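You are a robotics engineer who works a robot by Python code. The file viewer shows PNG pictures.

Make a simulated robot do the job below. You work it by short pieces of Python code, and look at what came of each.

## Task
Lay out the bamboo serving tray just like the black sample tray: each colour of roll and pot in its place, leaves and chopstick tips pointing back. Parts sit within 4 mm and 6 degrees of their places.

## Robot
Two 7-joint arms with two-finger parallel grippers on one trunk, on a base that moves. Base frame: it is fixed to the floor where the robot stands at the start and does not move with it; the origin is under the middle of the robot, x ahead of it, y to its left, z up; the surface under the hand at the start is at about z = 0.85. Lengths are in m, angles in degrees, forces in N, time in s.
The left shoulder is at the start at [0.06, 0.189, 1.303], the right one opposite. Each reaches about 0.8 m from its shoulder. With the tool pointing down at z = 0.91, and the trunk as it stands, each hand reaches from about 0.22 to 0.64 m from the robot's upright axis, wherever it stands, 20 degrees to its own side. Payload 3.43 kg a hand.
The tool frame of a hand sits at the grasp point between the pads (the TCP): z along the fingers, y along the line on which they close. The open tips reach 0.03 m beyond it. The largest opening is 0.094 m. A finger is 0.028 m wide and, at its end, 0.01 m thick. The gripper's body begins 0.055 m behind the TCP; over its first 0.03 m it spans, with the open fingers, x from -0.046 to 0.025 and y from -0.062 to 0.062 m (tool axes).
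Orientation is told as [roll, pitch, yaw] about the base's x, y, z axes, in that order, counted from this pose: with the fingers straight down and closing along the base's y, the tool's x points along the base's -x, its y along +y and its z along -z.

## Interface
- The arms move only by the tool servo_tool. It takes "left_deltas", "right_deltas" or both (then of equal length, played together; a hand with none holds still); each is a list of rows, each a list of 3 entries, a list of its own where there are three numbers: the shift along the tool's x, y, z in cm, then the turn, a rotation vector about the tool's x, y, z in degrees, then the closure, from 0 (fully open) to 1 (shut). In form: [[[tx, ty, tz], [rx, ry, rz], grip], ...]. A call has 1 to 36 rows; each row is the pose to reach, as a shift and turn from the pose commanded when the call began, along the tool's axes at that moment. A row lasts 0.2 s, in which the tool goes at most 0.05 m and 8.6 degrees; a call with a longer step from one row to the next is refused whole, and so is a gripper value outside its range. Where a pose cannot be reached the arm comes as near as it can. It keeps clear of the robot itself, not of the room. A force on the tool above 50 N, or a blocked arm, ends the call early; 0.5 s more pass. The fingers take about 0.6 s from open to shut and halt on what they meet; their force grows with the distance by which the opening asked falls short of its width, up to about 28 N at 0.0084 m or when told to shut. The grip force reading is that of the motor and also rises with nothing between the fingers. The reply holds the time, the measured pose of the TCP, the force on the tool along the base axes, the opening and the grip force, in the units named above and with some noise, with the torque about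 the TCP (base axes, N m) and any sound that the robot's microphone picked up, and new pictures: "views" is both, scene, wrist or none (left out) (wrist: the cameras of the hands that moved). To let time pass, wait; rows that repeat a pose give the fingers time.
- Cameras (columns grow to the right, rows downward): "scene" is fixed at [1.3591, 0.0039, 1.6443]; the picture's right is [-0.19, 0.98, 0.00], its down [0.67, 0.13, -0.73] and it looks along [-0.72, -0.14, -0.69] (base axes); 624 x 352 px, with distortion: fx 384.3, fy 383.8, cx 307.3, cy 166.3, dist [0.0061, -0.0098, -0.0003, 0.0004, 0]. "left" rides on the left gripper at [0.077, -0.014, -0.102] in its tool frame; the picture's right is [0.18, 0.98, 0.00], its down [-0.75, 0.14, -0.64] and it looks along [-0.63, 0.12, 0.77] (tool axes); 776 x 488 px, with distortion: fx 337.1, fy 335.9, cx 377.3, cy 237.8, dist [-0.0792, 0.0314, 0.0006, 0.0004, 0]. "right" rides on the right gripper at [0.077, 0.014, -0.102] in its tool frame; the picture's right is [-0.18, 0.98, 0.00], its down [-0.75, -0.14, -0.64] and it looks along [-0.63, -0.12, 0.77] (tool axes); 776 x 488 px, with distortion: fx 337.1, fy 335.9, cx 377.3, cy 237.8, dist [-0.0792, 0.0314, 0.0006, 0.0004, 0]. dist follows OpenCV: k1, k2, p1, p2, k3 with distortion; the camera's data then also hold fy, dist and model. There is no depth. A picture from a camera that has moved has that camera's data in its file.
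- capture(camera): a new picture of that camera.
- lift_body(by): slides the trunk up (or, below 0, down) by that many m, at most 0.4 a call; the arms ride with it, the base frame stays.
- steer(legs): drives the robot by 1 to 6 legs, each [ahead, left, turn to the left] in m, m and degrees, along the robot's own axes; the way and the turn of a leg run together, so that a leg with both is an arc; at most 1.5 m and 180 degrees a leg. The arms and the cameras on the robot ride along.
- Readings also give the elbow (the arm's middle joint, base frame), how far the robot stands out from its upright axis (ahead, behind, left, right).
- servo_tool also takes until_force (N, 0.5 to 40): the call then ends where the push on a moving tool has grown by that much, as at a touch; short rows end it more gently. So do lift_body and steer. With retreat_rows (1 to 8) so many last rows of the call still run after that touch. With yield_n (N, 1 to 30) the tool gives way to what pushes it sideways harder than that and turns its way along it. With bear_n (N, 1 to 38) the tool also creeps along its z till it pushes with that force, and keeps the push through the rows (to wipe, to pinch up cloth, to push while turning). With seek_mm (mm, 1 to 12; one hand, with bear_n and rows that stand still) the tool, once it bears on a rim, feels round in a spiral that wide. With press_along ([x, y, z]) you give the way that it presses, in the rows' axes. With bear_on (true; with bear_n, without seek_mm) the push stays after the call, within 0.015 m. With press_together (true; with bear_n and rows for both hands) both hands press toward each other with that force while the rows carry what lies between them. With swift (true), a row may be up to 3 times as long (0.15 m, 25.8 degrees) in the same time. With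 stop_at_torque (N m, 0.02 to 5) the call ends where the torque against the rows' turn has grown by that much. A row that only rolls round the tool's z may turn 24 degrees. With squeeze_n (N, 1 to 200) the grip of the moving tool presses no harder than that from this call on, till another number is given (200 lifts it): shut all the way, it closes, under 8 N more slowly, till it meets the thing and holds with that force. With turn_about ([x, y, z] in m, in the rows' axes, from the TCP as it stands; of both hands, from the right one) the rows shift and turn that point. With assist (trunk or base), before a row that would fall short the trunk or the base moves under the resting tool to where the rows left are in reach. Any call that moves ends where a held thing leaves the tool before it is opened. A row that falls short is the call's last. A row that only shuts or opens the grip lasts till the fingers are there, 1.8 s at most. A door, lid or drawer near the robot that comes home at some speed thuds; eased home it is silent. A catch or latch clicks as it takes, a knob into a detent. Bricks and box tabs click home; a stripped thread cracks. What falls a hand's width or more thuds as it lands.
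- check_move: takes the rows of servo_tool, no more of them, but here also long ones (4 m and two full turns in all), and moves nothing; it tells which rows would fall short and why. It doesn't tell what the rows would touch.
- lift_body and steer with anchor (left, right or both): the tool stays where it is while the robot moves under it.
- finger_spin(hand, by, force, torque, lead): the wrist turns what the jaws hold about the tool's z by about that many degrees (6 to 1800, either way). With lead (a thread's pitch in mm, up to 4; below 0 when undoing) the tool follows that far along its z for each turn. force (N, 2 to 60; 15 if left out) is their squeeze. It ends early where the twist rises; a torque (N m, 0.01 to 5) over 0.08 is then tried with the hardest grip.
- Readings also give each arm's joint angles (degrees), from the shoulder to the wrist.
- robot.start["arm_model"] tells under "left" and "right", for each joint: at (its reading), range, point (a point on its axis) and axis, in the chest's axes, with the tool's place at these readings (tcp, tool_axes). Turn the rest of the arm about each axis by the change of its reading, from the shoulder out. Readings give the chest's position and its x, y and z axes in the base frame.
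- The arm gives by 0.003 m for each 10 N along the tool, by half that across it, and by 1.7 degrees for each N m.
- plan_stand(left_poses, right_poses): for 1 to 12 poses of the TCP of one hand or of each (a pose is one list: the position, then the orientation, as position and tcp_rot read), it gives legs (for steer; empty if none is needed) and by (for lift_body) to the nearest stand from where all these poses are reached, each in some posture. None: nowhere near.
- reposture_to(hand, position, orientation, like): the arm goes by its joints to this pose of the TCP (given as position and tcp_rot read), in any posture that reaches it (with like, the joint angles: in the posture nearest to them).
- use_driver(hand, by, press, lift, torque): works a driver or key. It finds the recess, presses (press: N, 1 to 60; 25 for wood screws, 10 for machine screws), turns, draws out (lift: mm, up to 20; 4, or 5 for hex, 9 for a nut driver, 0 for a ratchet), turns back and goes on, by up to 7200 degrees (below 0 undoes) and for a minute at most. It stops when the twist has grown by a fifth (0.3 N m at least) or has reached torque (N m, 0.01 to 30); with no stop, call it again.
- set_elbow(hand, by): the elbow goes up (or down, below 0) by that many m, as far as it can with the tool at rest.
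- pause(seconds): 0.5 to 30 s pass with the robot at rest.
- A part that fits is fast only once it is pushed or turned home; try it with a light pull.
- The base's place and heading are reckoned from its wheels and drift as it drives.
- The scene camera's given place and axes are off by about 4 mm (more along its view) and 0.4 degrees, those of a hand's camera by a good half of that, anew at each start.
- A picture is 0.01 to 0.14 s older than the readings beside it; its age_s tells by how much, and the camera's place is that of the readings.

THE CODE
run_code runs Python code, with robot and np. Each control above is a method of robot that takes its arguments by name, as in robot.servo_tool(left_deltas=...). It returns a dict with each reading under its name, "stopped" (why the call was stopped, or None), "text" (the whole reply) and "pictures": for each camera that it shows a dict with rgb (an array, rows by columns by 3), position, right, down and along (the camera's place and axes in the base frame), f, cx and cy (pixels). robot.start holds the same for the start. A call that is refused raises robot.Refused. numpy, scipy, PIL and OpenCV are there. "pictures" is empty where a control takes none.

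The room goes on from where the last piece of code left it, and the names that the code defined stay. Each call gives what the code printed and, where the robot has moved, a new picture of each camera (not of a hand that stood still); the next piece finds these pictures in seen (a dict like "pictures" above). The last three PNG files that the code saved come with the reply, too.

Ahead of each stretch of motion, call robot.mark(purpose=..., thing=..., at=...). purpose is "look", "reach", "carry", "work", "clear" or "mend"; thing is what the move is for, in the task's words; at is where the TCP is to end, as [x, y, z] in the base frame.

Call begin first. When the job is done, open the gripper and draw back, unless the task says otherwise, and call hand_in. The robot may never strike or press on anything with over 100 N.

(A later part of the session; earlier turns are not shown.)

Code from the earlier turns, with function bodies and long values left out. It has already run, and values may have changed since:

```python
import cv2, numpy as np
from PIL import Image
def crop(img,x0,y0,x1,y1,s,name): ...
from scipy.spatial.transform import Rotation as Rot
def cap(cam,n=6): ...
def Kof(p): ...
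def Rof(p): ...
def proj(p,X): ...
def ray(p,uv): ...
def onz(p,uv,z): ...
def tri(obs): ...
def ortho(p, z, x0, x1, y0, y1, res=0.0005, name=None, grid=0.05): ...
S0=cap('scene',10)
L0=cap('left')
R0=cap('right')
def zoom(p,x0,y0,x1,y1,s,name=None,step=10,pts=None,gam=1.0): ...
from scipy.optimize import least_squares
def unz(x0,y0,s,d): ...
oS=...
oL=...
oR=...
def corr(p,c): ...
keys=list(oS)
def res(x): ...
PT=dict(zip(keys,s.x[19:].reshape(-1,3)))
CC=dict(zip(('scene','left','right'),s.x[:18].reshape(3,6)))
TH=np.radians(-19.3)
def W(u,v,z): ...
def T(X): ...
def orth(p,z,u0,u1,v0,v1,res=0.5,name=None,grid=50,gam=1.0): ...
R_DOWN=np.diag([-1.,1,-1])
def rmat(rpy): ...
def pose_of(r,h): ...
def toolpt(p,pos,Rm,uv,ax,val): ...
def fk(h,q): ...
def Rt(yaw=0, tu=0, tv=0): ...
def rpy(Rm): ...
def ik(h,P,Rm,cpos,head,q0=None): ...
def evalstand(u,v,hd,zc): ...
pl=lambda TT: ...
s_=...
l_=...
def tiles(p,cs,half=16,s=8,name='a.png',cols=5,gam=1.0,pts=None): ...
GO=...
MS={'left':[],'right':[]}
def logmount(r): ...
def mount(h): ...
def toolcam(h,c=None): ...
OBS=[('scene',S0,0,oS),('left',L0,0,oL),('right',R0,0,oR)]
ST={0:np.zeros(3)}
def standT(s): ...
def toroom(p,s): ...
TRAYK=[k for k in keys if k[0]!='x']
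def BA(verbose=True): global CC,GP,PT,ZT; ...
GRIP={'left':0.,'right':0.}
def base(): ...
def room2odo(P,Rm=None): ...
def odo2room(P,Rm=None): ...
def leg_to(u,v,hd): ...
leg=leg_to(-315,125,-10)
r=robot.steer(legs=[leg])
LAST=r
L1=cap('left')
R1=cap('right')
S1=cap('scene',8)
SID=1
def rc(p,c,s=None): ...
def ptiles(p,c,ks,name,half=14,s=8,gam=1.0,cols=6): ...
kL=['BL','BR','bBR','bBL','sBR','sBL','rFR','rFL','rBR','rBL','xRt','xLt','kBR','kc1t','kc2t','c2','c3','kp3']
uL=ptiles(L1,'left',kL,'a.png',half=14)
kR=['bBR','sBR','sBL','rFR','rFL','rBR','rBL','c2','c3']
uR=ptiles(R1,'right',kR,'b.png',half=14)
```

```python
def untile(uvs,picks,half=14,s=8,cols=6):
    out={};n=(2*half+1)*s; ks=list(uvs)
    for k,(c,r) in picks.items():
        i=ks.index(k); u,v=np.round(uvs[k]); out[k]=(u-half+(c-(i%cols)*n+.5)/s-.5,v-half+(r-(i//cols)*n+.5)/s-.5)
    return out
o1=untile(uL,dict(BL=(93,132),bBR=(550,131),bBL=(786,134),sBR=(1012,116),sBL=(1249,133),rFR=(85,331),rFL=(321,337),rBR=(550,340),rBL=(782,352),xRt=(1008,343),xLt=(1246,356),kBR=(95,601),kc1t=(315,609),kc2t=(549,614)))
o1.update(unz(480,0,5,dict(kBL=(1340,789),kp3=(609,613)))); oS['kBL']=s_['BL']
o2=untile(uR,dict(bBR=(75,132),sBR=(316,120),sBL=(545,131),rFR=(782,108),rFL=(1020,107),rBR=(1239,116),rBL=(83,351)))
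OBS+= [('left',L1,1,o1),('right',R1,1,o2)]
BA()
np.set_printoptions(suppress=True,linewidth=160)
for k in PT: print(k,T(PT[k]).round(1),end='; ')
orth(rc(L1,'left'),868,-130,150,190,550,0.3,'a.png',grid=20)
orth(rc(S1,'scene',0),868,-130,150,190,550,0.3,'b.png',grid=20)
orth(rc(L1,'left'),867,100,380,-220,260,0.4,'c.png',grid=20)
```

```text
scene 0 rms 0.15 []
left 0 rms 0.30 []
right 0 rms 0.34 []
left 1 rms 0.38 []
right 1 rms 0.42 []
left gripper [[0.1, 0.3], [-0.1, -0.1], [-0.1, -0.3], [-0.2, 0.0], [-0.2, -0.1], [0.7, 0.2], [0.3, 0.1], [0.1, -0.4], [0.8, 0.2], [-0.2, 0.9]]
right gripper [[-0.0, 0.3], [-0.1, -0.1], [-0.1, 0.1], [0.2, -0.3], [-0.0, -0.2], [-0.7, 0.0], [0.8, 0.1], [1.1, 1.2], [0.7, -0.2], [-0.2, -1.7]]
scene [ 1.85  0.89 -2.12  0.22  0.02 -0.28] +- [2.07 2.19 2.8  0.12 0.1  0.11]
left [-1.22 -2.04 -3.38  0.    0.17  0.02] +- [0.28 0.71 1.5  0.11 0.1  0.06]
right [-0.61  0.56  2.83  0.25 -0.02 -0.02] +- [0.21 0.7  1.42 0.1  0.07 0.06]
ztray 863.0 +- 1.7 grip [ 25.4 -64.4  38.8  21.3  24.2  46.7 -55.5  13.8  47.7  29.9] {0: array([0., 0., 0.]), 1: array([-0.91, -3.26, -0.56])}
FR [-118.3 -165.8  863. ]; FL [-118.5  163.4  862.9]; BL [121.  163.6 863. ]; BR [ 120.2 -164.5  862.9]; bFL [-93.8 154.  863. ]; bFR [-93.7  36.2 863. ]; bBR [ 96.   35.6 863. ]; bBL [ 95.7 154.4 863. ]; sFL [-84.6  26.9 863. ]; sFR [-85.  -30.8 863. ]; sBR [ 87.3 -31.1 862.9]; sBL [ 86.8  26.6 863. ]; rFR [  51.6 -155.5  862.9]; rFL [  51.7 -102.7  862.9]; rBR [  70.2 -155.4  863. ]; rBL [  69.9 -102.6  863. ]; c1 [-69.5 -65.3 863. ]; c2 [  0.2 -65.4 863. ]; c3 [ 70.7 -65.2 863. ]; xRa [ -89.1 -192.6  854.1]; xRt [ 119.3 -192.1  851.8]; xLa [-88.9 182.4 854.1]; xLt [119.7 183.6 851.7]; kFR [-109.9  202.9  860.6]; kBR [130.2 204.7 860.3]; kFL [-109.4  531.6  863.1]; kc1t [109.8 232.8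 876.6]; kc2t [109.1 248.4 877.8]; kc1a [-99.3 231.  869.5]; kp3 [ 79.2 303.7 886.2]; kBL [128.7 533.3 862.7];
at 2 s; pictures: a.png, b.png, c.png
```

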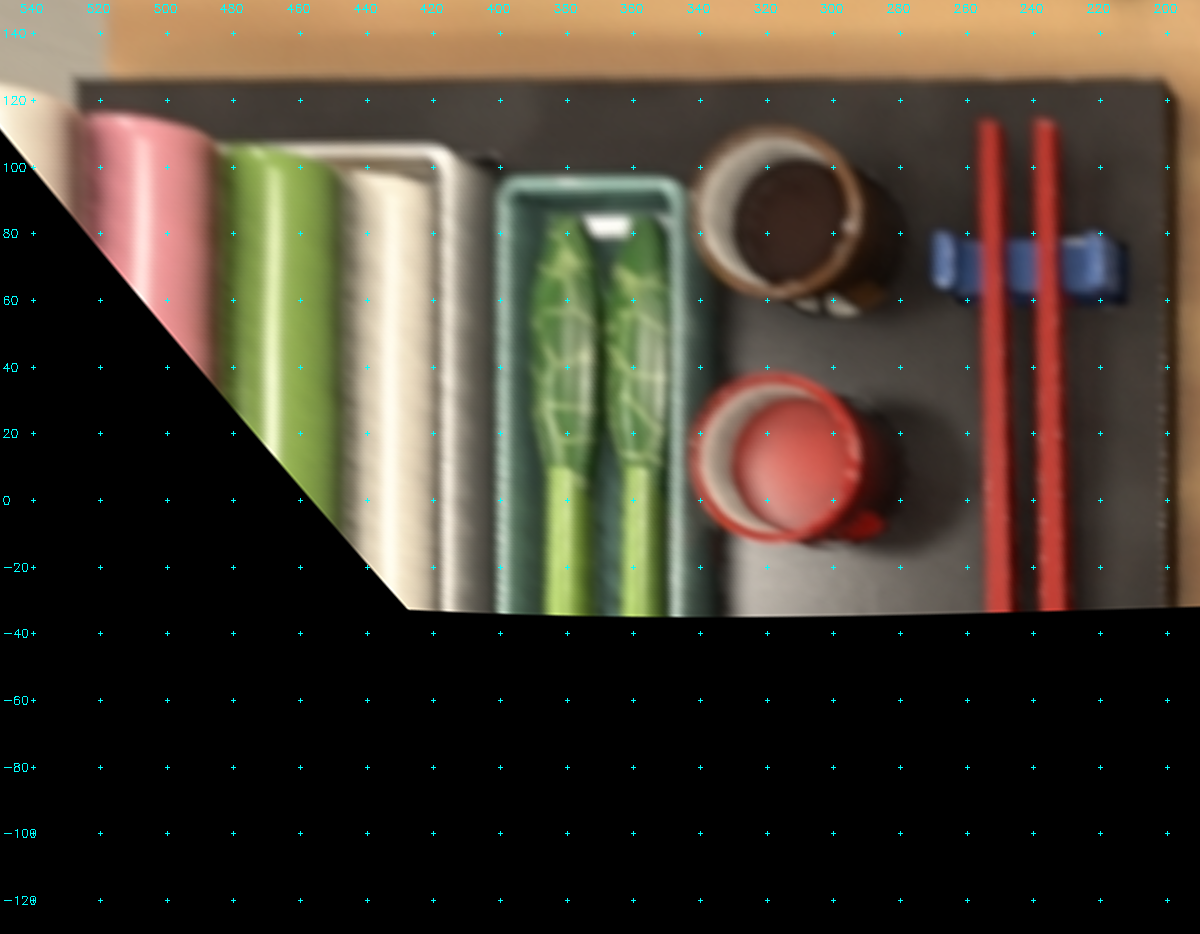

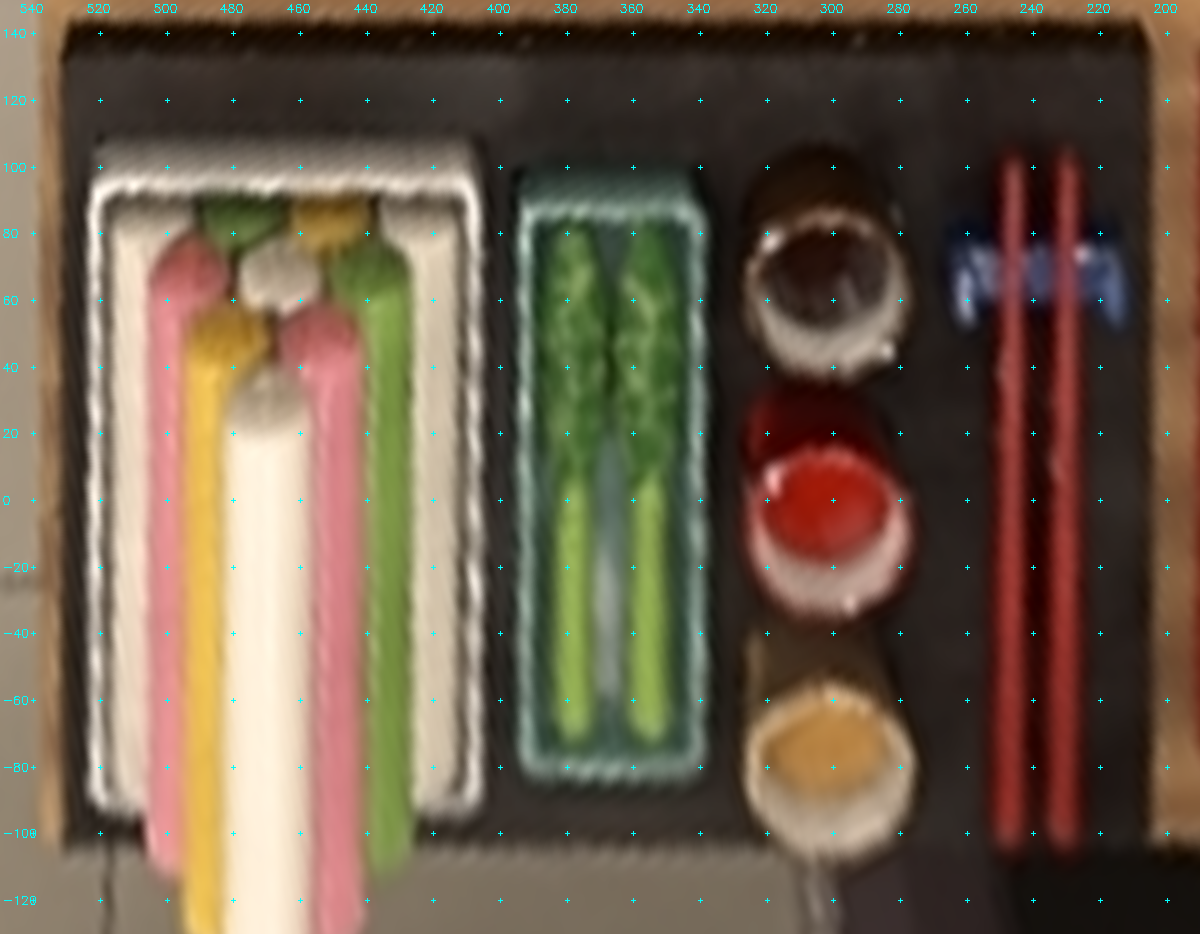

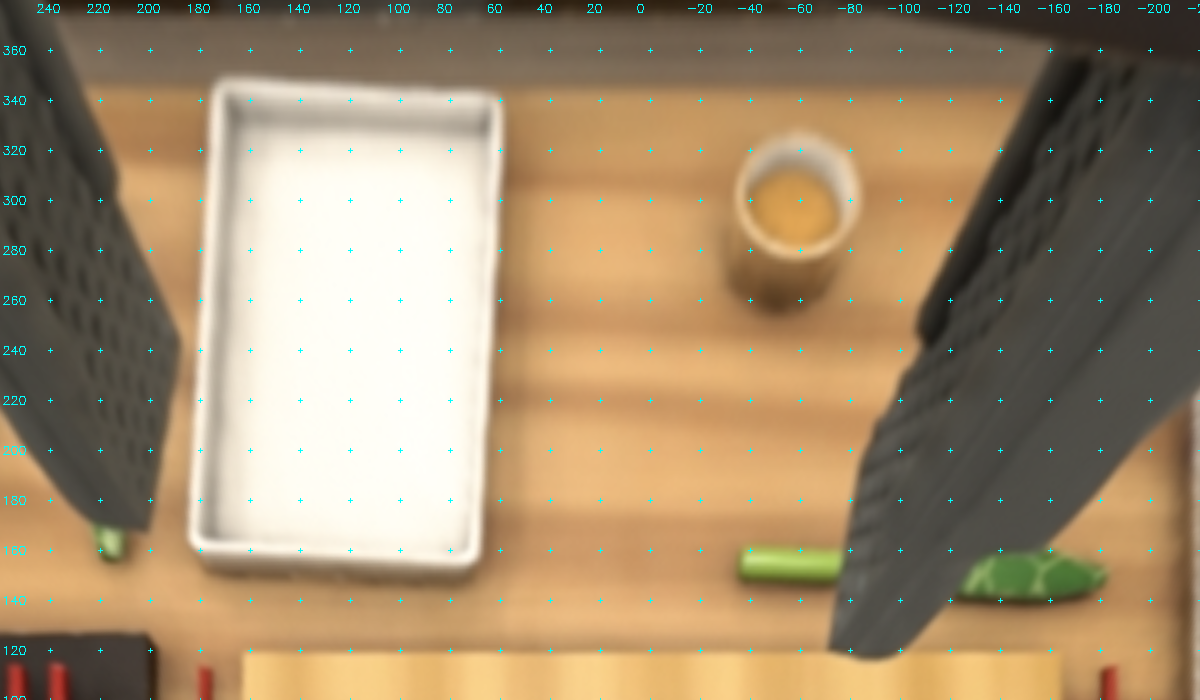

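```python
MOUNT={h:mount(h) for h in('left','right')}
def mount(h): return MOUNT[h]
def toolpose(h,p=None):
    if p is None: p=robot.capture(camera=h)['pictures'][h]
    t,Rc=MOUNT[h]; Rm=Rof(p).T@Rc; return odo2room(p['position']-Rm@t,Rm)
def ang(Rm):
    Rtab=Rot.from_euler('z',TH).as_matrix(); e=Rot.from_matrix(Rtab.T@Rm@R_DOWN).as_euler('zyx',degrees=True); return e  # yaw, tv, tu
CMD={}
def gw(w): return float(np.clip(1-w/94.,0,1))
def plan(P0,R0_,g0,wps,vmax=0.22,acc=0.5,wmax=40,blend=0.04):
    # wps: (P,R,g[,speed on the leg to it]); corners are rounded
    Ps=[P0]+[w[0] for w in wps]; Rs=[R0_]+[w[1] for w in wps]; gs=[g0]+[w[2] for w in wps]; vs=[w[3] if len(w)>3 else vmax for w in wps]
    rv=[Rot.from_matrix(Rs[i+1]@Rs[i].T).as_rotvec() for i in range(len(wps))]
    k=vmax/np.radians(wmax)
    Ls=np.array([max(np.linalg.norm(Ps[i+1]-Ps[i]),np.linalg.norm(rv[i])*k*.5,1e-4) for i in range(len(wps))]); cum=np.r_[0,np.cumsum(Ls)]
    bl=[0]+[min(blend,Ls[i]/2,Ls[i+1]/2) for i in range(len(wps)-1)]+[0]
    s=np.linspace(0,cum[-1],600)
    def ramp(x,b): return np.maximum(x,0) if b==0 else np.where(x<-b,0,np.where(x>b,x,(x+b)**2/(4*b)))
    F=np.array([(ramp(s-cum[i],bl[i])-ramp(s-cum[i+1],bl[i+1]))/Ls[i] for i in range(len(wps))]).T
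    P=P0+F@np.diff(Ps,axis=0); G=g0+F@np.diff(gs)
    def Rat(f):
        Rr=R0_
        for i in range(len(wps)): Rr=Rot.from_rotvec(rv[i]*f[i]).as_matrix()@Rr
        return Rr
    ds=s[1]; dP=np.gradient(P,ds,axis=0); sp=np.linalg.norm(dP,axis=1)+1e-9; dw=np.linalg.norm(np.gradient(F,ds,axis=0)@np.array(rv),axis=1)+1e-9
    ddP=np.linalg.norm(np.gradient(dP,ds,axis=0),axis=1)+1e-9
    vl=np.array(vs)[np.clip(np.searchsorted(cum,s)-1,0,len(vs)-1)]
    v=np.minimum.reduce([vl/sp,np.radians(wmax)/dw,np.sqrt(1.5*acc/ddP),np.full_like(s,vmax*1.5)]); v[0]=v[-1]=0
    for i in range(1,len(s)): v[i]=min(v[i],np.sqrt(v[i-1]**2+2*acc*ds))
    for i in range(len(s)-2,-1,-1): v[i]=min(v[i],np.sqrt(v[i+1]**2+2*acc*ds))
    t=np.r_[0,np.cumsum(2*ds/(v[1:]+v[:-1]))]; n=max(1,int(np.ceil(t[-1]/0.2))); out=[]
    for tt in np.linspace(0,t[-1],n+1)[1:]:
        f=np.array([np.interp(tt,t,F[:,i]) for i in range(len(wps))]); out.append((P0+f@np.diff(Ps,axis=0),Rat(f),float(np.clip(g0+f@np.diff(gs),0,1))))
    return out
def rows_of(P0,R0_,poses): return [[(R0_.T@(P-P0)*100).tolist(),np.degrees(Rot.from_matrix(R0_.T@Rm).as_rotvec()).tolist(),g] for P,Rm,g in poses]
def report(r,hs):
    for h in hs:
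        P,Rm=toolpose(h); e=(T(P)-T(CMD[h][0])) if h in CMD else None
        print(h,'T',T(P).round(1),'yaw,tv,tu',ang(Rm).round(2),'err',None if e is None else e.round(1),'F',r[h+'_ft_force'],'M',r[h+'_wrist_torque'],'w %.1f'%(r[h+'_gripper_width']*1e3),'gf',r[h+'_finger_force'],'q',r[h+'_joint angles'])
    print('stopped:',r['stopped'],'t',r['t'],'chest z',r['chest position'][2],{k:r[k] for k in r if 'sound' in k or 'mean' in k or 'short' in k})
def run(seqs,starts,quiet=False,**kw):
    global LAST
    n=max(len(s) for s in seqs.values()); seqs={h:list(s)+[s[-1]]*(n-len(s)) for h,s in seqs.items()}; starts=dict(starts)
    nc=int(np.ceil(n/36)); m=int(np.ceil(n/nc))
    for i in range(0,n,m):
        r=robot.servo_tool(**{h+'_deltas':rows_of(*starts[h],s[i:i+m]) for h,s in seqs.items()},**kw); LAST=r
        for h,s in seqs.items():
            P,Rm,g=s[i:i+m][-1]; starts[h]=CMD[h]=(P,Rm); GRIP[h]=g
        if r['stopped']:
            for h in seqs: CMD[h]=toolpose(h)
            break
    if not quiet or r['stopped']: report(r,seqs)
    return r
def chk(h,seq,start):
    for i in range(0,len(seq),36): print(robot.check_move(**{h+'_deltas':rows_of(*start,seq[i:i+36])})['text'])
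def go(h,wps,frm='meas',hold=0,check=False,vmax=0.22,acc=0.5,blend=0.04,**kw):
    st=toolpose(h) if frm=='meas' else CMD[h]
    seq=plan(*st,GRIP[h],wps,vmax=vmax,acc=acc,blend=blend); seq+=[seq[-1]]*hold
    if check: print(len(seq),'rows'); return chk(h,seq,st)
    return run({h:seq},{h:st},**kw)
def mark(purpose,thing,P): robot.mark(purpose=purpose,thing=thing,at=[round(float(x),4) for x in room2odo(P)])
print(T(toolpose('left')[0]),ang(toolpose('left')[1]))
wp=[(W(295,412,1000),Rt(91.5),gw(68))]
go('left',wp+[(W(294,438,884),Rt(91.5),gw(68))],check=True)
```

```text
[  29.24327018   53.58103545 1148.21181261] [-9.84076064  0.07028716  0.05113536]
18 rows
every row is in reach
at 2 s; pictures: scene
```

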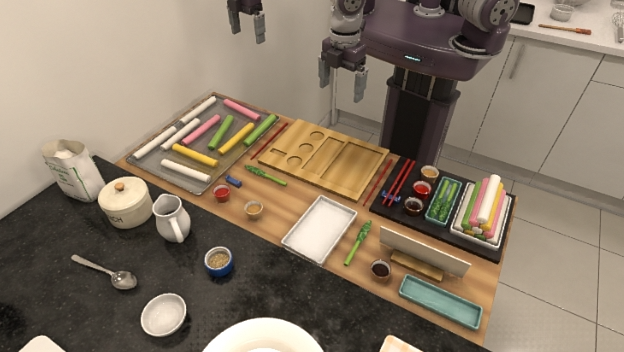

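```python
mark('reach','teal dish',W(294,438,884))
r=go('left',wp)
L2=cap('left')
orth(rc(L2,'left'),866,220,370,330,560,0.2,'a.png',grid=20)
```

```text
left T [296.6 415.2 999.5] yaw,tv,tu [91.55  0.15 -0.1 ] err [ 1.6  3.2 -0.5] F [0.1, 0.6, -0.5] M [-0.02, 0.0, -0.03] w 68.1 gf 0.1 q [22.0, 67.5, 8.5, 57.7, 0.2, 46.3, 79.2]
stopped: None t 6.7 chest z 1.3016 {}
at 7 s; pictures: scene, left, a.png
```

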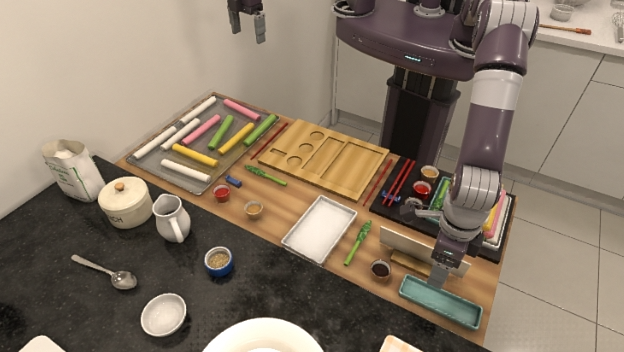

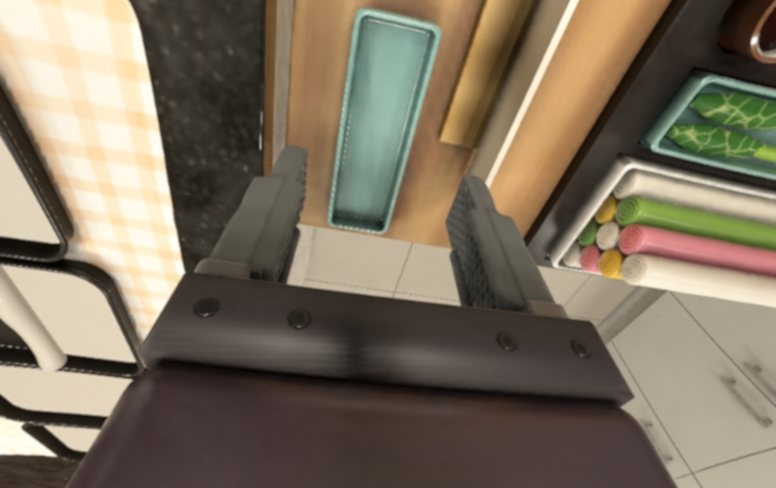

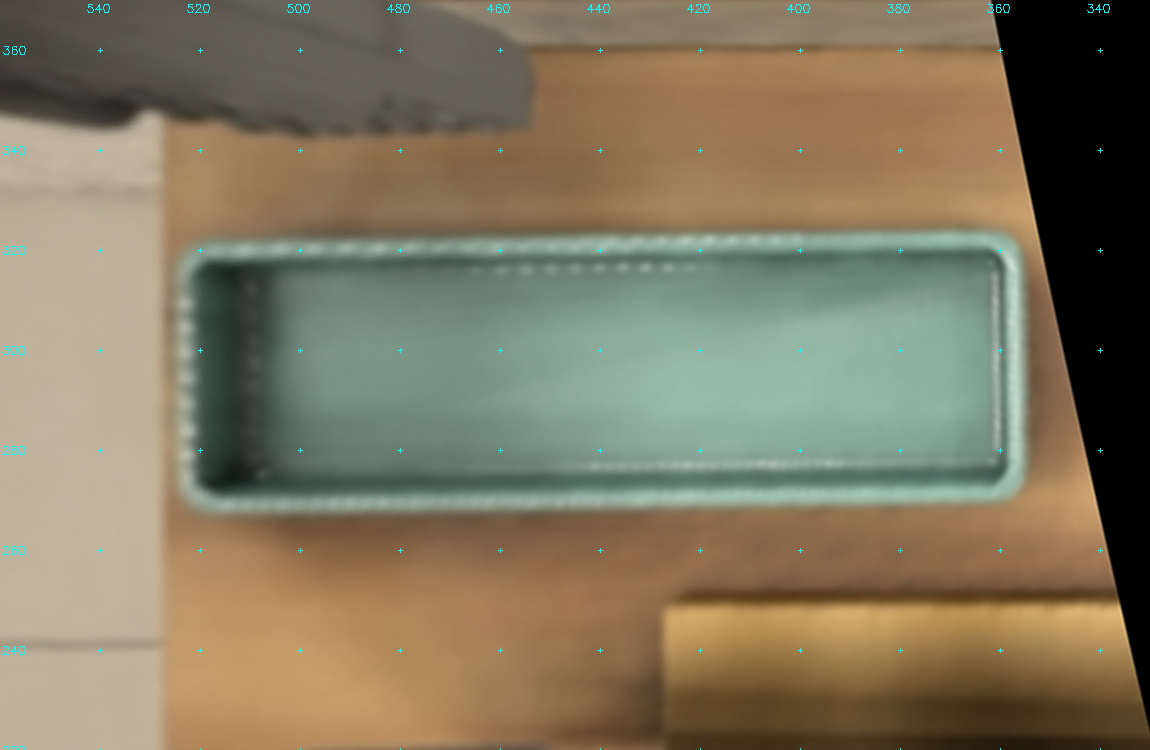

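```python
def orthU(p,u,v0,v1,z0,z1,res=0.15,name=None,grid=10):
    zs=np.arange(z1,z0,-res); vs=np.arange(v1,v0,-res); A,B=np.meshgrid(zs,vs,indexing='ij'); uv=proj(p,W(np.full_like(A,u),B,A)).astype(np.float32)
    im=cv2.remap(p['rgb'],uv[...,0],uv[...,1],cv2.INTER_CUBIC)
    for x in np.arange(np.ceil(z0/grid)*grid,z1,grid):
        r=int(round((z1-x)/res)); cv2.putText(im,'%d'%x,(2,r+4),0,0.4,(0,255,255),1)
        for y in np.arange(np.ceil(v0/grid)*grid,v1,grid): cv2.drawMarker(im,(int(round((v1-y)/res)),r),(0,255,255),0,5,1)
    for y in np.arange(np.ceil(v0/grid)*grid,v1,grid): cv2.putText(im,'%d'%y,(int(round((v1-y)/res))-14,12),0,0.4,(0,255,255),1)
    if name: Image.fromarray(im).save(name)
    return im
orthU(rc(L2,'left'),94,395,535,850,960,name='a.png');orthU(rc(S1,'scene',0),94,395,535,850,960,name='b.png')
print(T(onz(rc(L2,'left'),[(573,5),(530,95),(490,180)],0.949)))
zoom(L2,540,40,776,300,4,'c.png')
```

```text
[[238.74558967 329.93443874 949.        ]
 [238.89175379 365.31805245 949.        ]
 [238.72684914 410.32617873 949.        ]]
at 7 s; pictures: a.png, b.png, c.png
```

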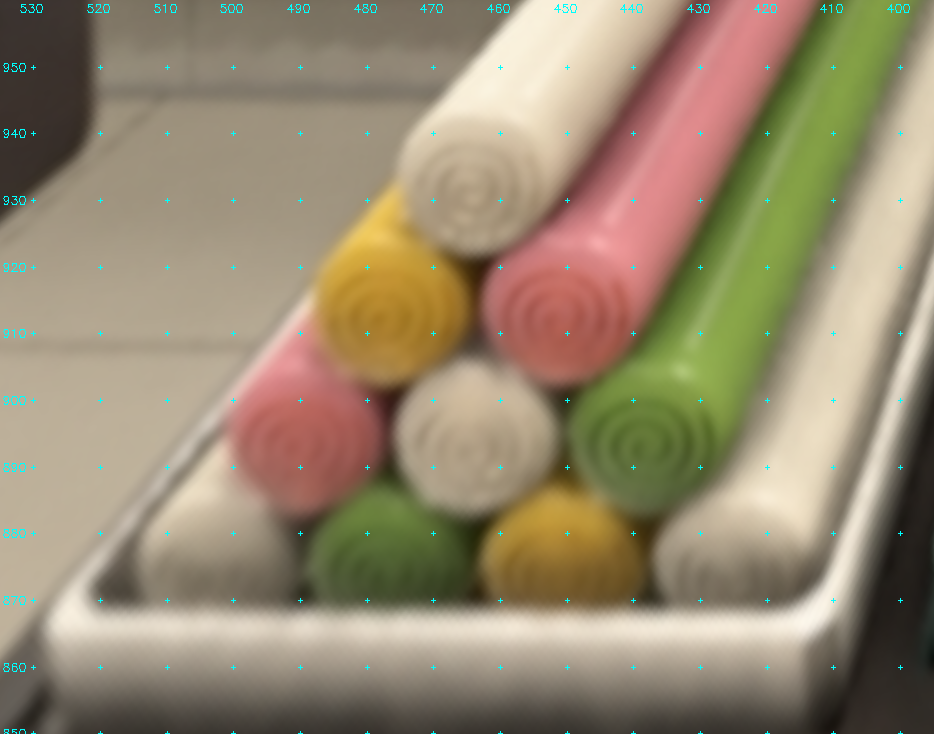

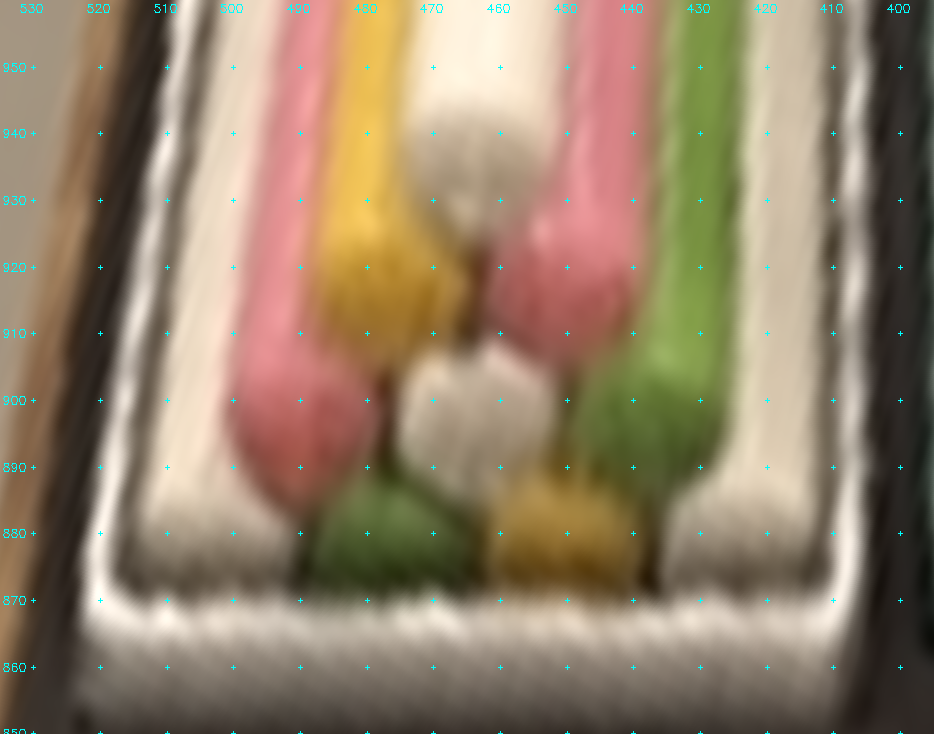

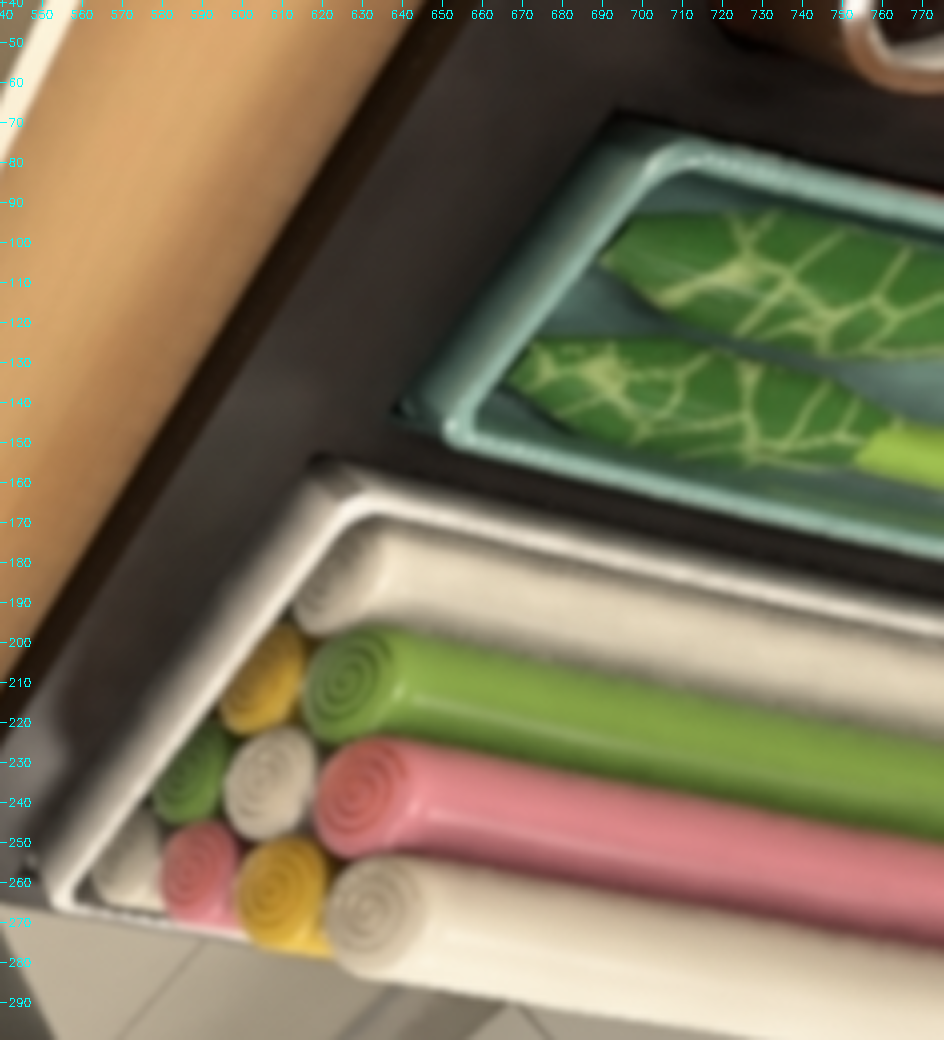

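```python
def grip(h,w,n=2,**kw):
    g=1.0 if w is None else gw(w); st=CMD[h]
    return run({h:[(st[0],st[1],g)]*n},{h:st},**kw)
r=go('left',[(W(295.5,439.3,965),Rt(91),gw(68)),(W(295.3,439.3,887.5),Rt(91),gw(68),0.12)])
P,_=toolpose('left')
if not r['stopped'] and np.abs(T(P)-[295.3,439.3,887.5]).max()<2.5:
    r=grip('left',None,n=1,squeeze_n=15)
    L3=cap('left',3); G_teal=toolpose('left')
    if 0.049<r['left_gripper_width']<0.057:
        mark('carry','teal dish',W(1,-2,897))
        r=go('left',[(W(295.3,439.3,1020),Rt(91),1.),(W(90,130,1005),Rt(15),1.),(W(0,-3,925),Rt(0),1.,0.15)],frm='cmd',blend=0.045)
        L4=cap('left')
        orth(rc(L4,'left'),863,-120,130,-110,110,0.25,'a.png',grid=20)
```

```text
left T [294.2 436.7 889.1] yaw,tv,tu [90.83 -0.11  0.13] err [-1.1 -2.6  1.6] F [0.3, 0.1, 0.1] M [0.02, 0.01, 0.0] w 68.1 gf 0.0 q [24.4, 88.7, 5.2, 41.0, 0.0, 44.9, 76.4]
stopped: None t 8.4 chest z 1.3016 {}
at 8 s; pictures: scene, left
```

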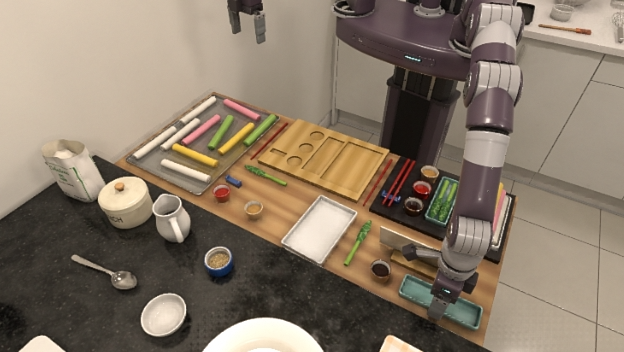

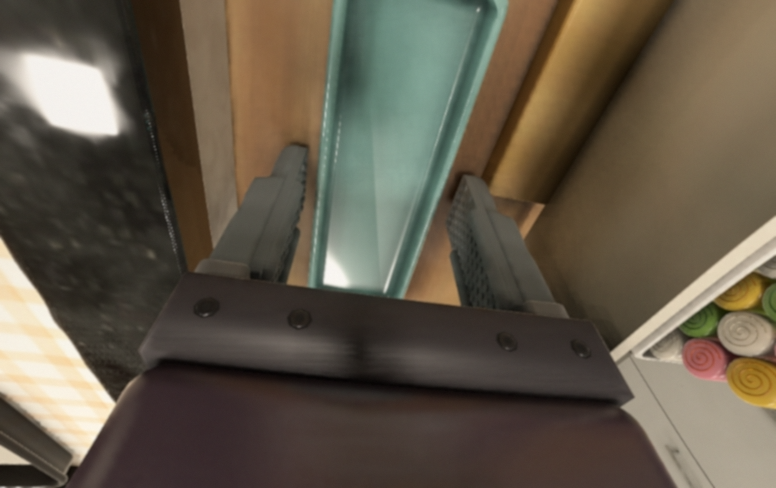

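```python
CMD['left']=(CMD['left'][0]-(W(1.6,3.2,-0.5)-W(0,0,0)),CMD['left'][1])
L3=cap('left')
a=orth(rc(L3,'left'),866,240,350,340,560,0.2,grid=20); b=orth(rc(L2,'left'),866,240,350,340,560,0.2,grid=20)
Image.fromarray(np.vstack([a,b])).save('a.png')
a=orth(rc(L3,'left'),851,220,380,440,560,0.2,grid=20); b=orth(rc(L2,'left'),851,220,380,440,560,0.2,grid=20)
Image.fromarray(np.hstack([a,b])).save('b.png')
```

```text
at 8 s; pictures: a.png, b.png
```

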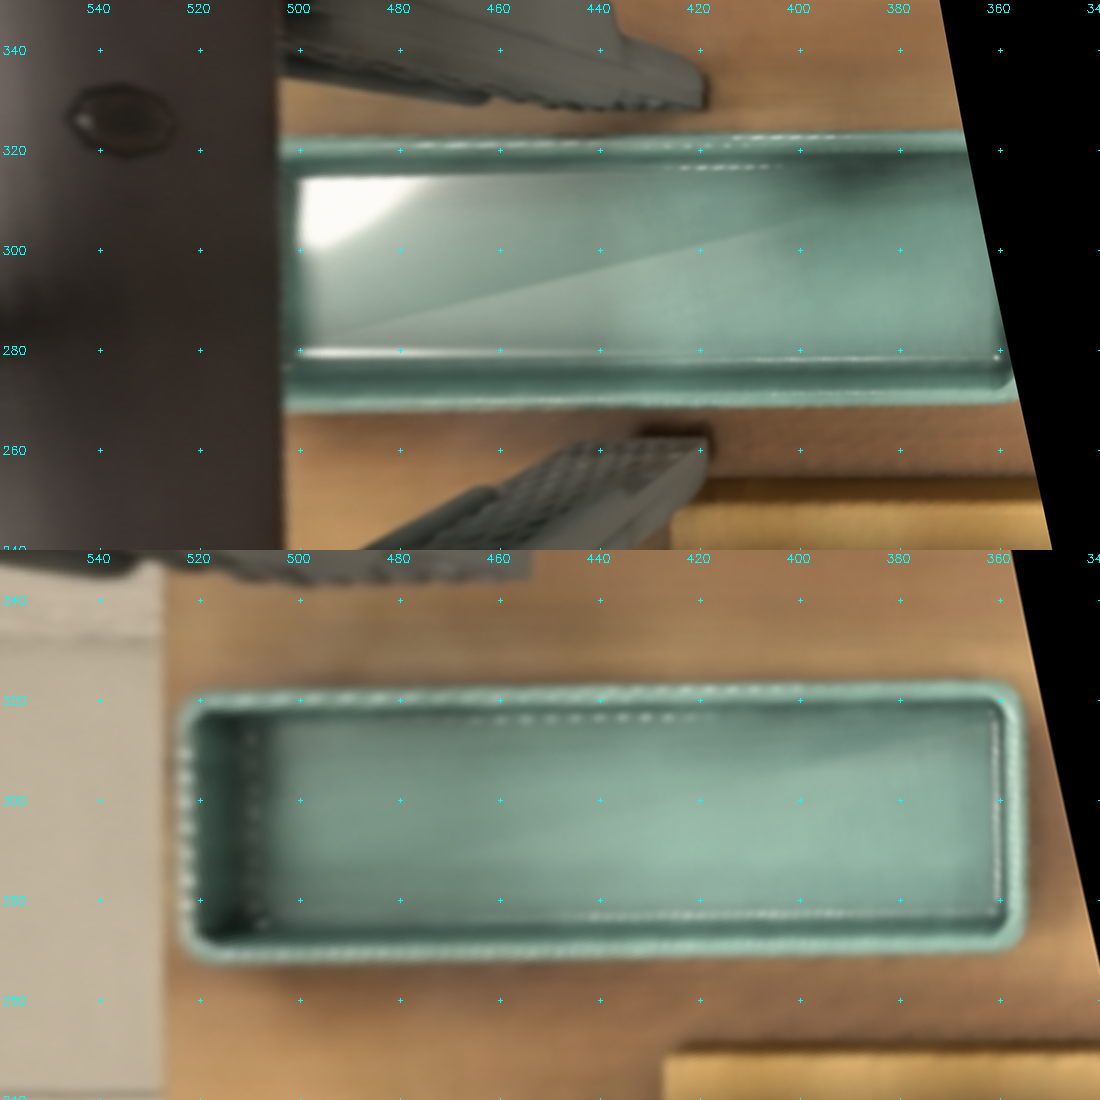

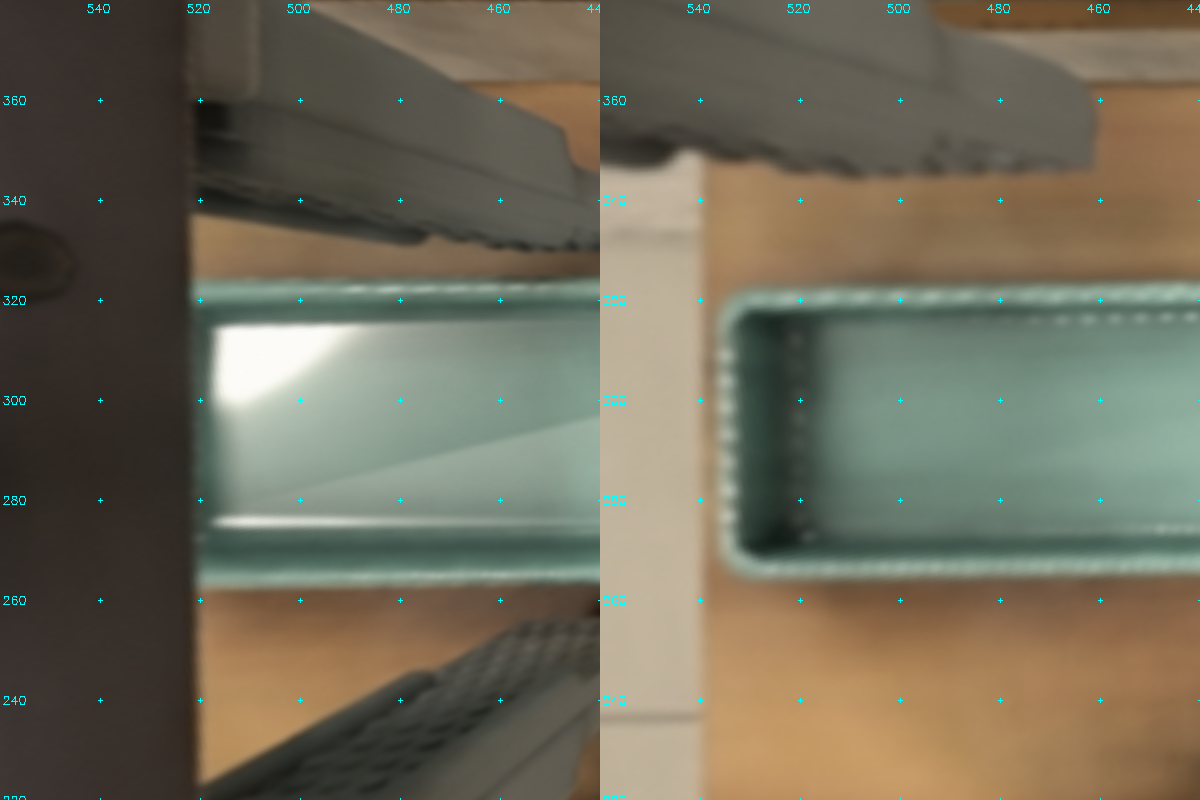

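```python
def go(h,wps,frm='cmd',hold=0,check=False,vmax=0.22,acc=0.5,blend=0.04,**kw):
    st=toolpose(h) if (frm=='meas' or h not in CMD) else CMD[h]
    seq=plan(*st,GRIP[h],wps,vmax=vmax,acc=acc,blend=blend); seq+=[seq[-1]]*hold
    if check: print(len(seq),'rows'); return chk(h,seq,st)
    return run({h:seq},{h:st},**kw)
Pg=W(295.1,437,886.8)
r=run({'left':[(Pg,Rt(91),gw(62)),(Pg,Rt(91),1.)]},{'left':CMD['left']},squeeze_n=15)
L3b=cap('left',3); G_teal=toolpose('left')
if 0.049<r['left_gripper_width']<0.057:
    mark('carry','teal dish',W(-1,-2,897))
    r=go('left',[(W(295.1,437,1020),Rt(91),1.),(W(90,130,1005),Rt(15),1.),(W(-2,-2,945),Rt(0),1.),(W(-2,-2,925),Rt(0),1.,0.08)],blend=0.045)
    L4=cap('left')
    orth(rc(L4,'left'),863,-120,130,-110,110,0.25,'a.png',grid=20)
```

```text
left T [294.2 438.8 887.1] yaw,tv,tu [90.98  0.15  0.05] err [-0.9  1.8  0.3] F [-0.4, 1.7, -0.1] M [-0.05, -0.01, 0.01] w 54.5 gf 14.1 q [24.5, 90.2, 4.2, 39.3, -0.1, 46.2, 76.4]
stopped: None t 9.3 chest z 1.3016 {}
left T [ -3.6   1.  924.2] yaw,tv,tu [ 0.17 -0.13 -0.08] err [-1.6  3.  -0.8] F [0.4, -0.5, -0.3] M [-0.03, -0.02, 0.03] w 54.4 gf 14.0 q [-44.2, 52.4, 28.9, 88.2, 0.2, 10.2, 54.0]
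stopped: None t 14.4 chest z 1.3019 {}
at 14 s; pictures: scene, left, a.png
```

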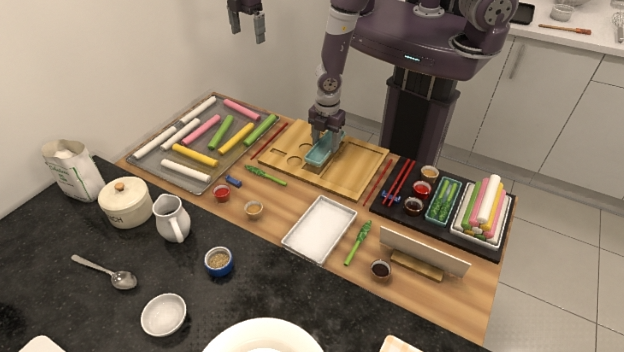

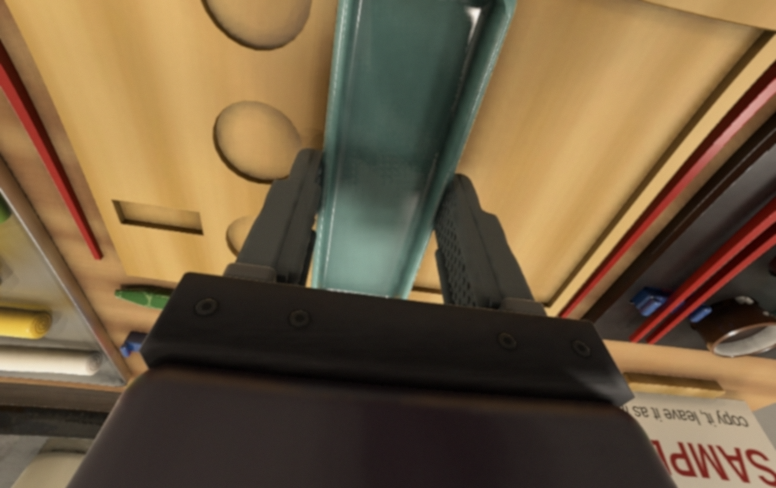

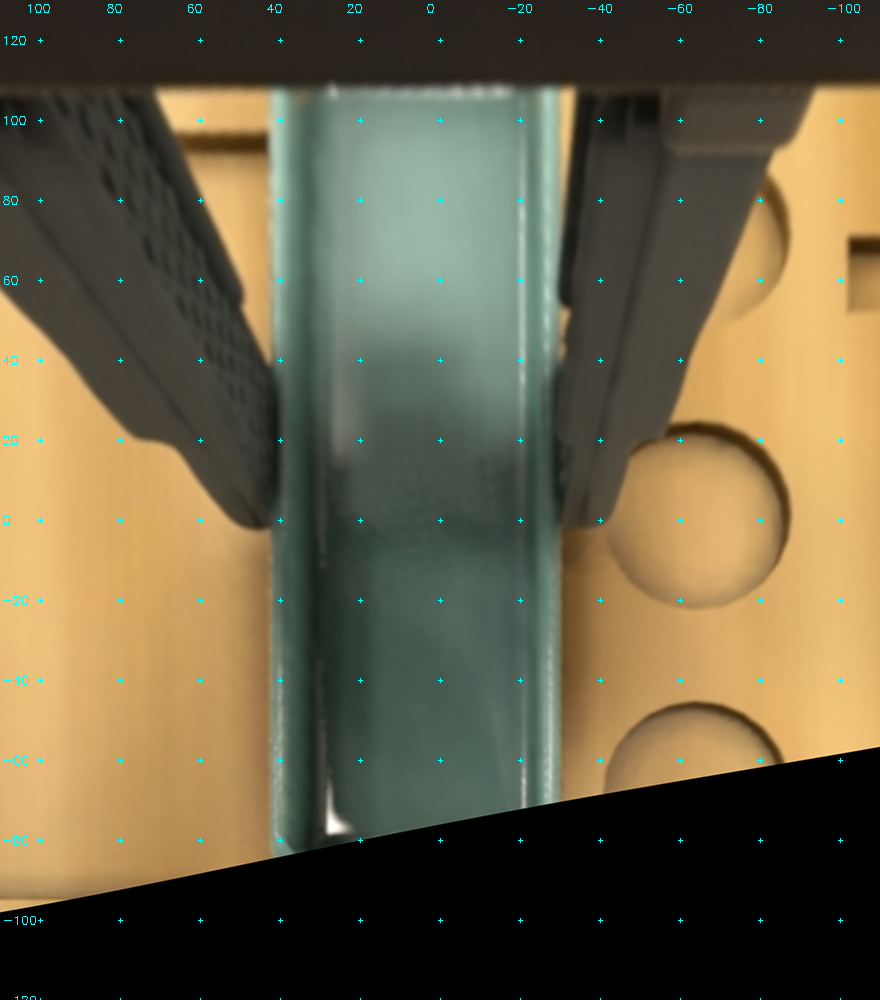

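```python
from scipy.ndimage import map_coordinates, gaussian_filter1d
def rect_edges(u0,u1,v0,v1,step=4,m=3):
    E=[]
    for u in np.arange(u0+m,u1-m+.1,step): E+=[(u,v0,0,-1),(u,v1,0,1)]
    for v in np.arange(v0+m,v1-m+.1,step): E+=[(u0,v,-1,0),(u1,v,1,0)]
    return E
def circ_edges(u,v,r,n=36): return [(u+r*np.cos(a),v+r*np.sin(a),np.cos(a),np.sin(a)) for a in np.linspace(0,2*np.pi,n,endpoint=False)]
TM=dict(big=rect_edges(-94.8,94.8,36.7,154.9),small=rect_edges(-86,86,-30.3,27.4),rest=rect_edges(50.8,69.1,-154.8,-102,3,2),c1=circ_edges(-70,-64.6,23),c2=circ_edges(0,-64.6,23),c3=circ_edges(70,-64.6,23))
TRAY=np.array([0.9,-0.7,0.])
def tr(u,v,t=None):
    t=TRAY if t is None else t; a=np.radians(t[2]); return t[0]+u*np.cos(a)-v*np.sin(a), t[1]+u*np.sin(a)+v*np.cos(a)
def sample(p,X):
    uv=proj(p,X); ok=(uv[...,0]>2)&(uv[...,0]<p['rgb'].shape[1]-3)&(uv[...,1]>2)&(uv[...,1]<p['rgb'].shape[0]-3)
    return np.stack([map_coordinates(p['rgb'][...,c].astype(float),[uv[...,1],uv[...,0]],order=3,mode='nearest') for c in range(3)],-1),ok
def fit_tray(p,names=None,z=863.,name=None,rng=3.5,fitz=False):
    E=np.array([e for k in (names or TM) for e in TM[k]]); lab=[k for k in (names or TM) for e in TM[k]]
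    d=np.arange(-rng-1,rng+1.01,0.1); u,v=tr(E[:,0,None]+E[:,2,None]*d,E[:,1,None]+E[:,3,None]*d)
    X=W(u,v,np.full_like(u,z)); c,ok=sample(p,X); g=gaussian_filter1d(c[...,0]+c[...,1],3,axis=1,order=1)
    j=np.argmax(g[:,10:-10],1)+10; n=np.arange(len(E)); out=c[:,-3]; ins=c[n,np.maximum(j-10,0)]
    good=ok.all(1)&(g[n,j]>0.9)&(j>10)&(j<len(d)-11)&(out[:,0]>140)&(out[:,0]>1.5*out[:,2])&(out[:,0]>1.08*out[:,1])&(out[:,1]>0.66*out[:,0])&(ins[:,0]>1.5*ins[:,2])&(ins[:,0]>1.08*ins[:,1])&(ins[:,1]>0.5*ins[:,0])
    uv=proj(p,X[n,j])[good]; Eg=E[good]; lab=np.array(lab)[good]
    def res(x):
        Q=T(onz(p,uv,(z+(x[4] if fitz else 0))*1e-3)); mu,mv=tr(Eg[:,0],Eg[:,1],x[:3]); return np.r_[(Q[:,0]-mu)*Eg[:,2]+(Q[:,1]-mv)*Eg[:,3]-x[3],x[3]*3,x[4]*.3,(x[2]-TRAY[2])*5]
    s=least_squares(res,np.r_[TRAY,0,0],loss='soft_l1',f_scale=0.3)
    print('tray fit',s.x.round(2),'n',good.sum(),'mad %.2f'%np.median(np.abs(s.fun[:-3])),{k:int((lab==k).sum()) for k in set(lab)})
    if name:
        im=p['rgb'].copy(); im=cv2.resize(im[:330],None,fx=2,fy=2,interpolation=cv2.INTER_CUBIC)
        for a,b in uv: cv2.circle(im,(int(a*2+1),int(b*2+1)),1,(0,0,255),-1)
        Image.fromarray(im).save(name)
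    return s.x
for p,c,s in((L0,'left',0),(R0,'right',0),(L1,'left',1),(R1,'right',1),(L4,'left',1)):
    fit_tray(rc(p,c,s)); x=fit_tray(rc(p,c,s),fitz=True,name='a.png')
print(LAST['left_position'],room2odo(toolpose('left')[0]),LAST['robot x, y, heading'],LAST['chest position'],LAST['chest axes'])
```

```text
tray fit [ 1.08 -0.98 -0.01  0.46  0.  ] n 336 mad 0.20 {np.str_('small'): 74, np.str_('c1'): 36, np.str_('big'): 147, np.str_('rest'): 42, np.str_('c3'): 11, np.str_('c2'): 26}
tray fit [ 1.5  -0.92 -0.01  0.56 -0.69] n 336 mad 0.16 {np.str_('small'): 74, np.str_('c1'): 36, np.str_('big'): 147, np.str_('rest'): 42, np.str_('c3'): 11, np.str_('c2'): 26}
tray fit [ 1.39 -0.59  0.02  0.43  0.  ] n 268 mad 0.23 {np.str_('small'): 83, np.str_('c1'): 36, np.str_('big'): 117, np.str_('rest'): 8, np.str_('c2'): 24}
tray fit [ 1.47 -0.35  0.03  0.47 -0.26] n 268 mad 0.24 {np.str_('small'): 83, np.str_('c1'): 36, np.str_('big'): 117, np.str_('rest'): 8, np.str_('c2'): 24}
tray fit [ 1.05 -0.75 -0.07  0.56  0.  ] n 269 mad 0.14 {np.str_('small'): 67, np.str_('big'): 88, np.str_('rest'): 44, np.str_('c3'): 36, np.str_('c2'): 34}
tray fit [ 1.11 -0.76 -0.07  0.58 -0.2 ] n 269 mad 0.14 {np.str_('small'): 67, np.str_('big'): 88, np.str_('rest'): 44, np.str_('c3'): 36, np.str_('c2'): 34}
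tray fit [ 0.25 -1.34 -0.08  0.37  0.  ] n 214 mad 0.15 {np.str_('small'): 64, np.str_('big'): 40, np.str_('rest'): 44, np.str_('c3'): 32, np.str_('c2'): 34}
tray fit [ 0.96 -0.45 -0.1   0.43 -1.35] n 214 mad 0.12 {np.str_('small'): 64, np.str_('big'): 40, np.str_('rest'): 44, np.str_('c3'): 32, np.str_('c2'): 34}
tray fit [1.15 0.5  0.11 0.5  0.  ] n 161 mad 0.10 {np.str_('small'): 4, np.str_('c1'): 15, np.str_('big'): 59, np.str_('rest'): 43, np.str_('c3'): 13, np.str_('c2'): 27}
tray fit [0.97 0.41 0.1  0.37 0.32] n 161 mad 0.10 {np.str_('small'): 4, np.str_('c1'): 15, np.str_('big'): 59, np.str_('rest'): 43, np.str_('c3'): 13, np.str_('c2'): 27}
[0.4846, -0.109, 0.9246] [ 0.48480759 -0.11003163  0.92415395] [0.2389, 0.1133, -29.8] [0.2349, 0.1141, 1.3019] [[0.8686, -0.4955, -0.0012], [0.4955, 0.8686, 0.0015], [0.0003, -0.0019, 1.0]]
at 14 s; pictures: a.png
```

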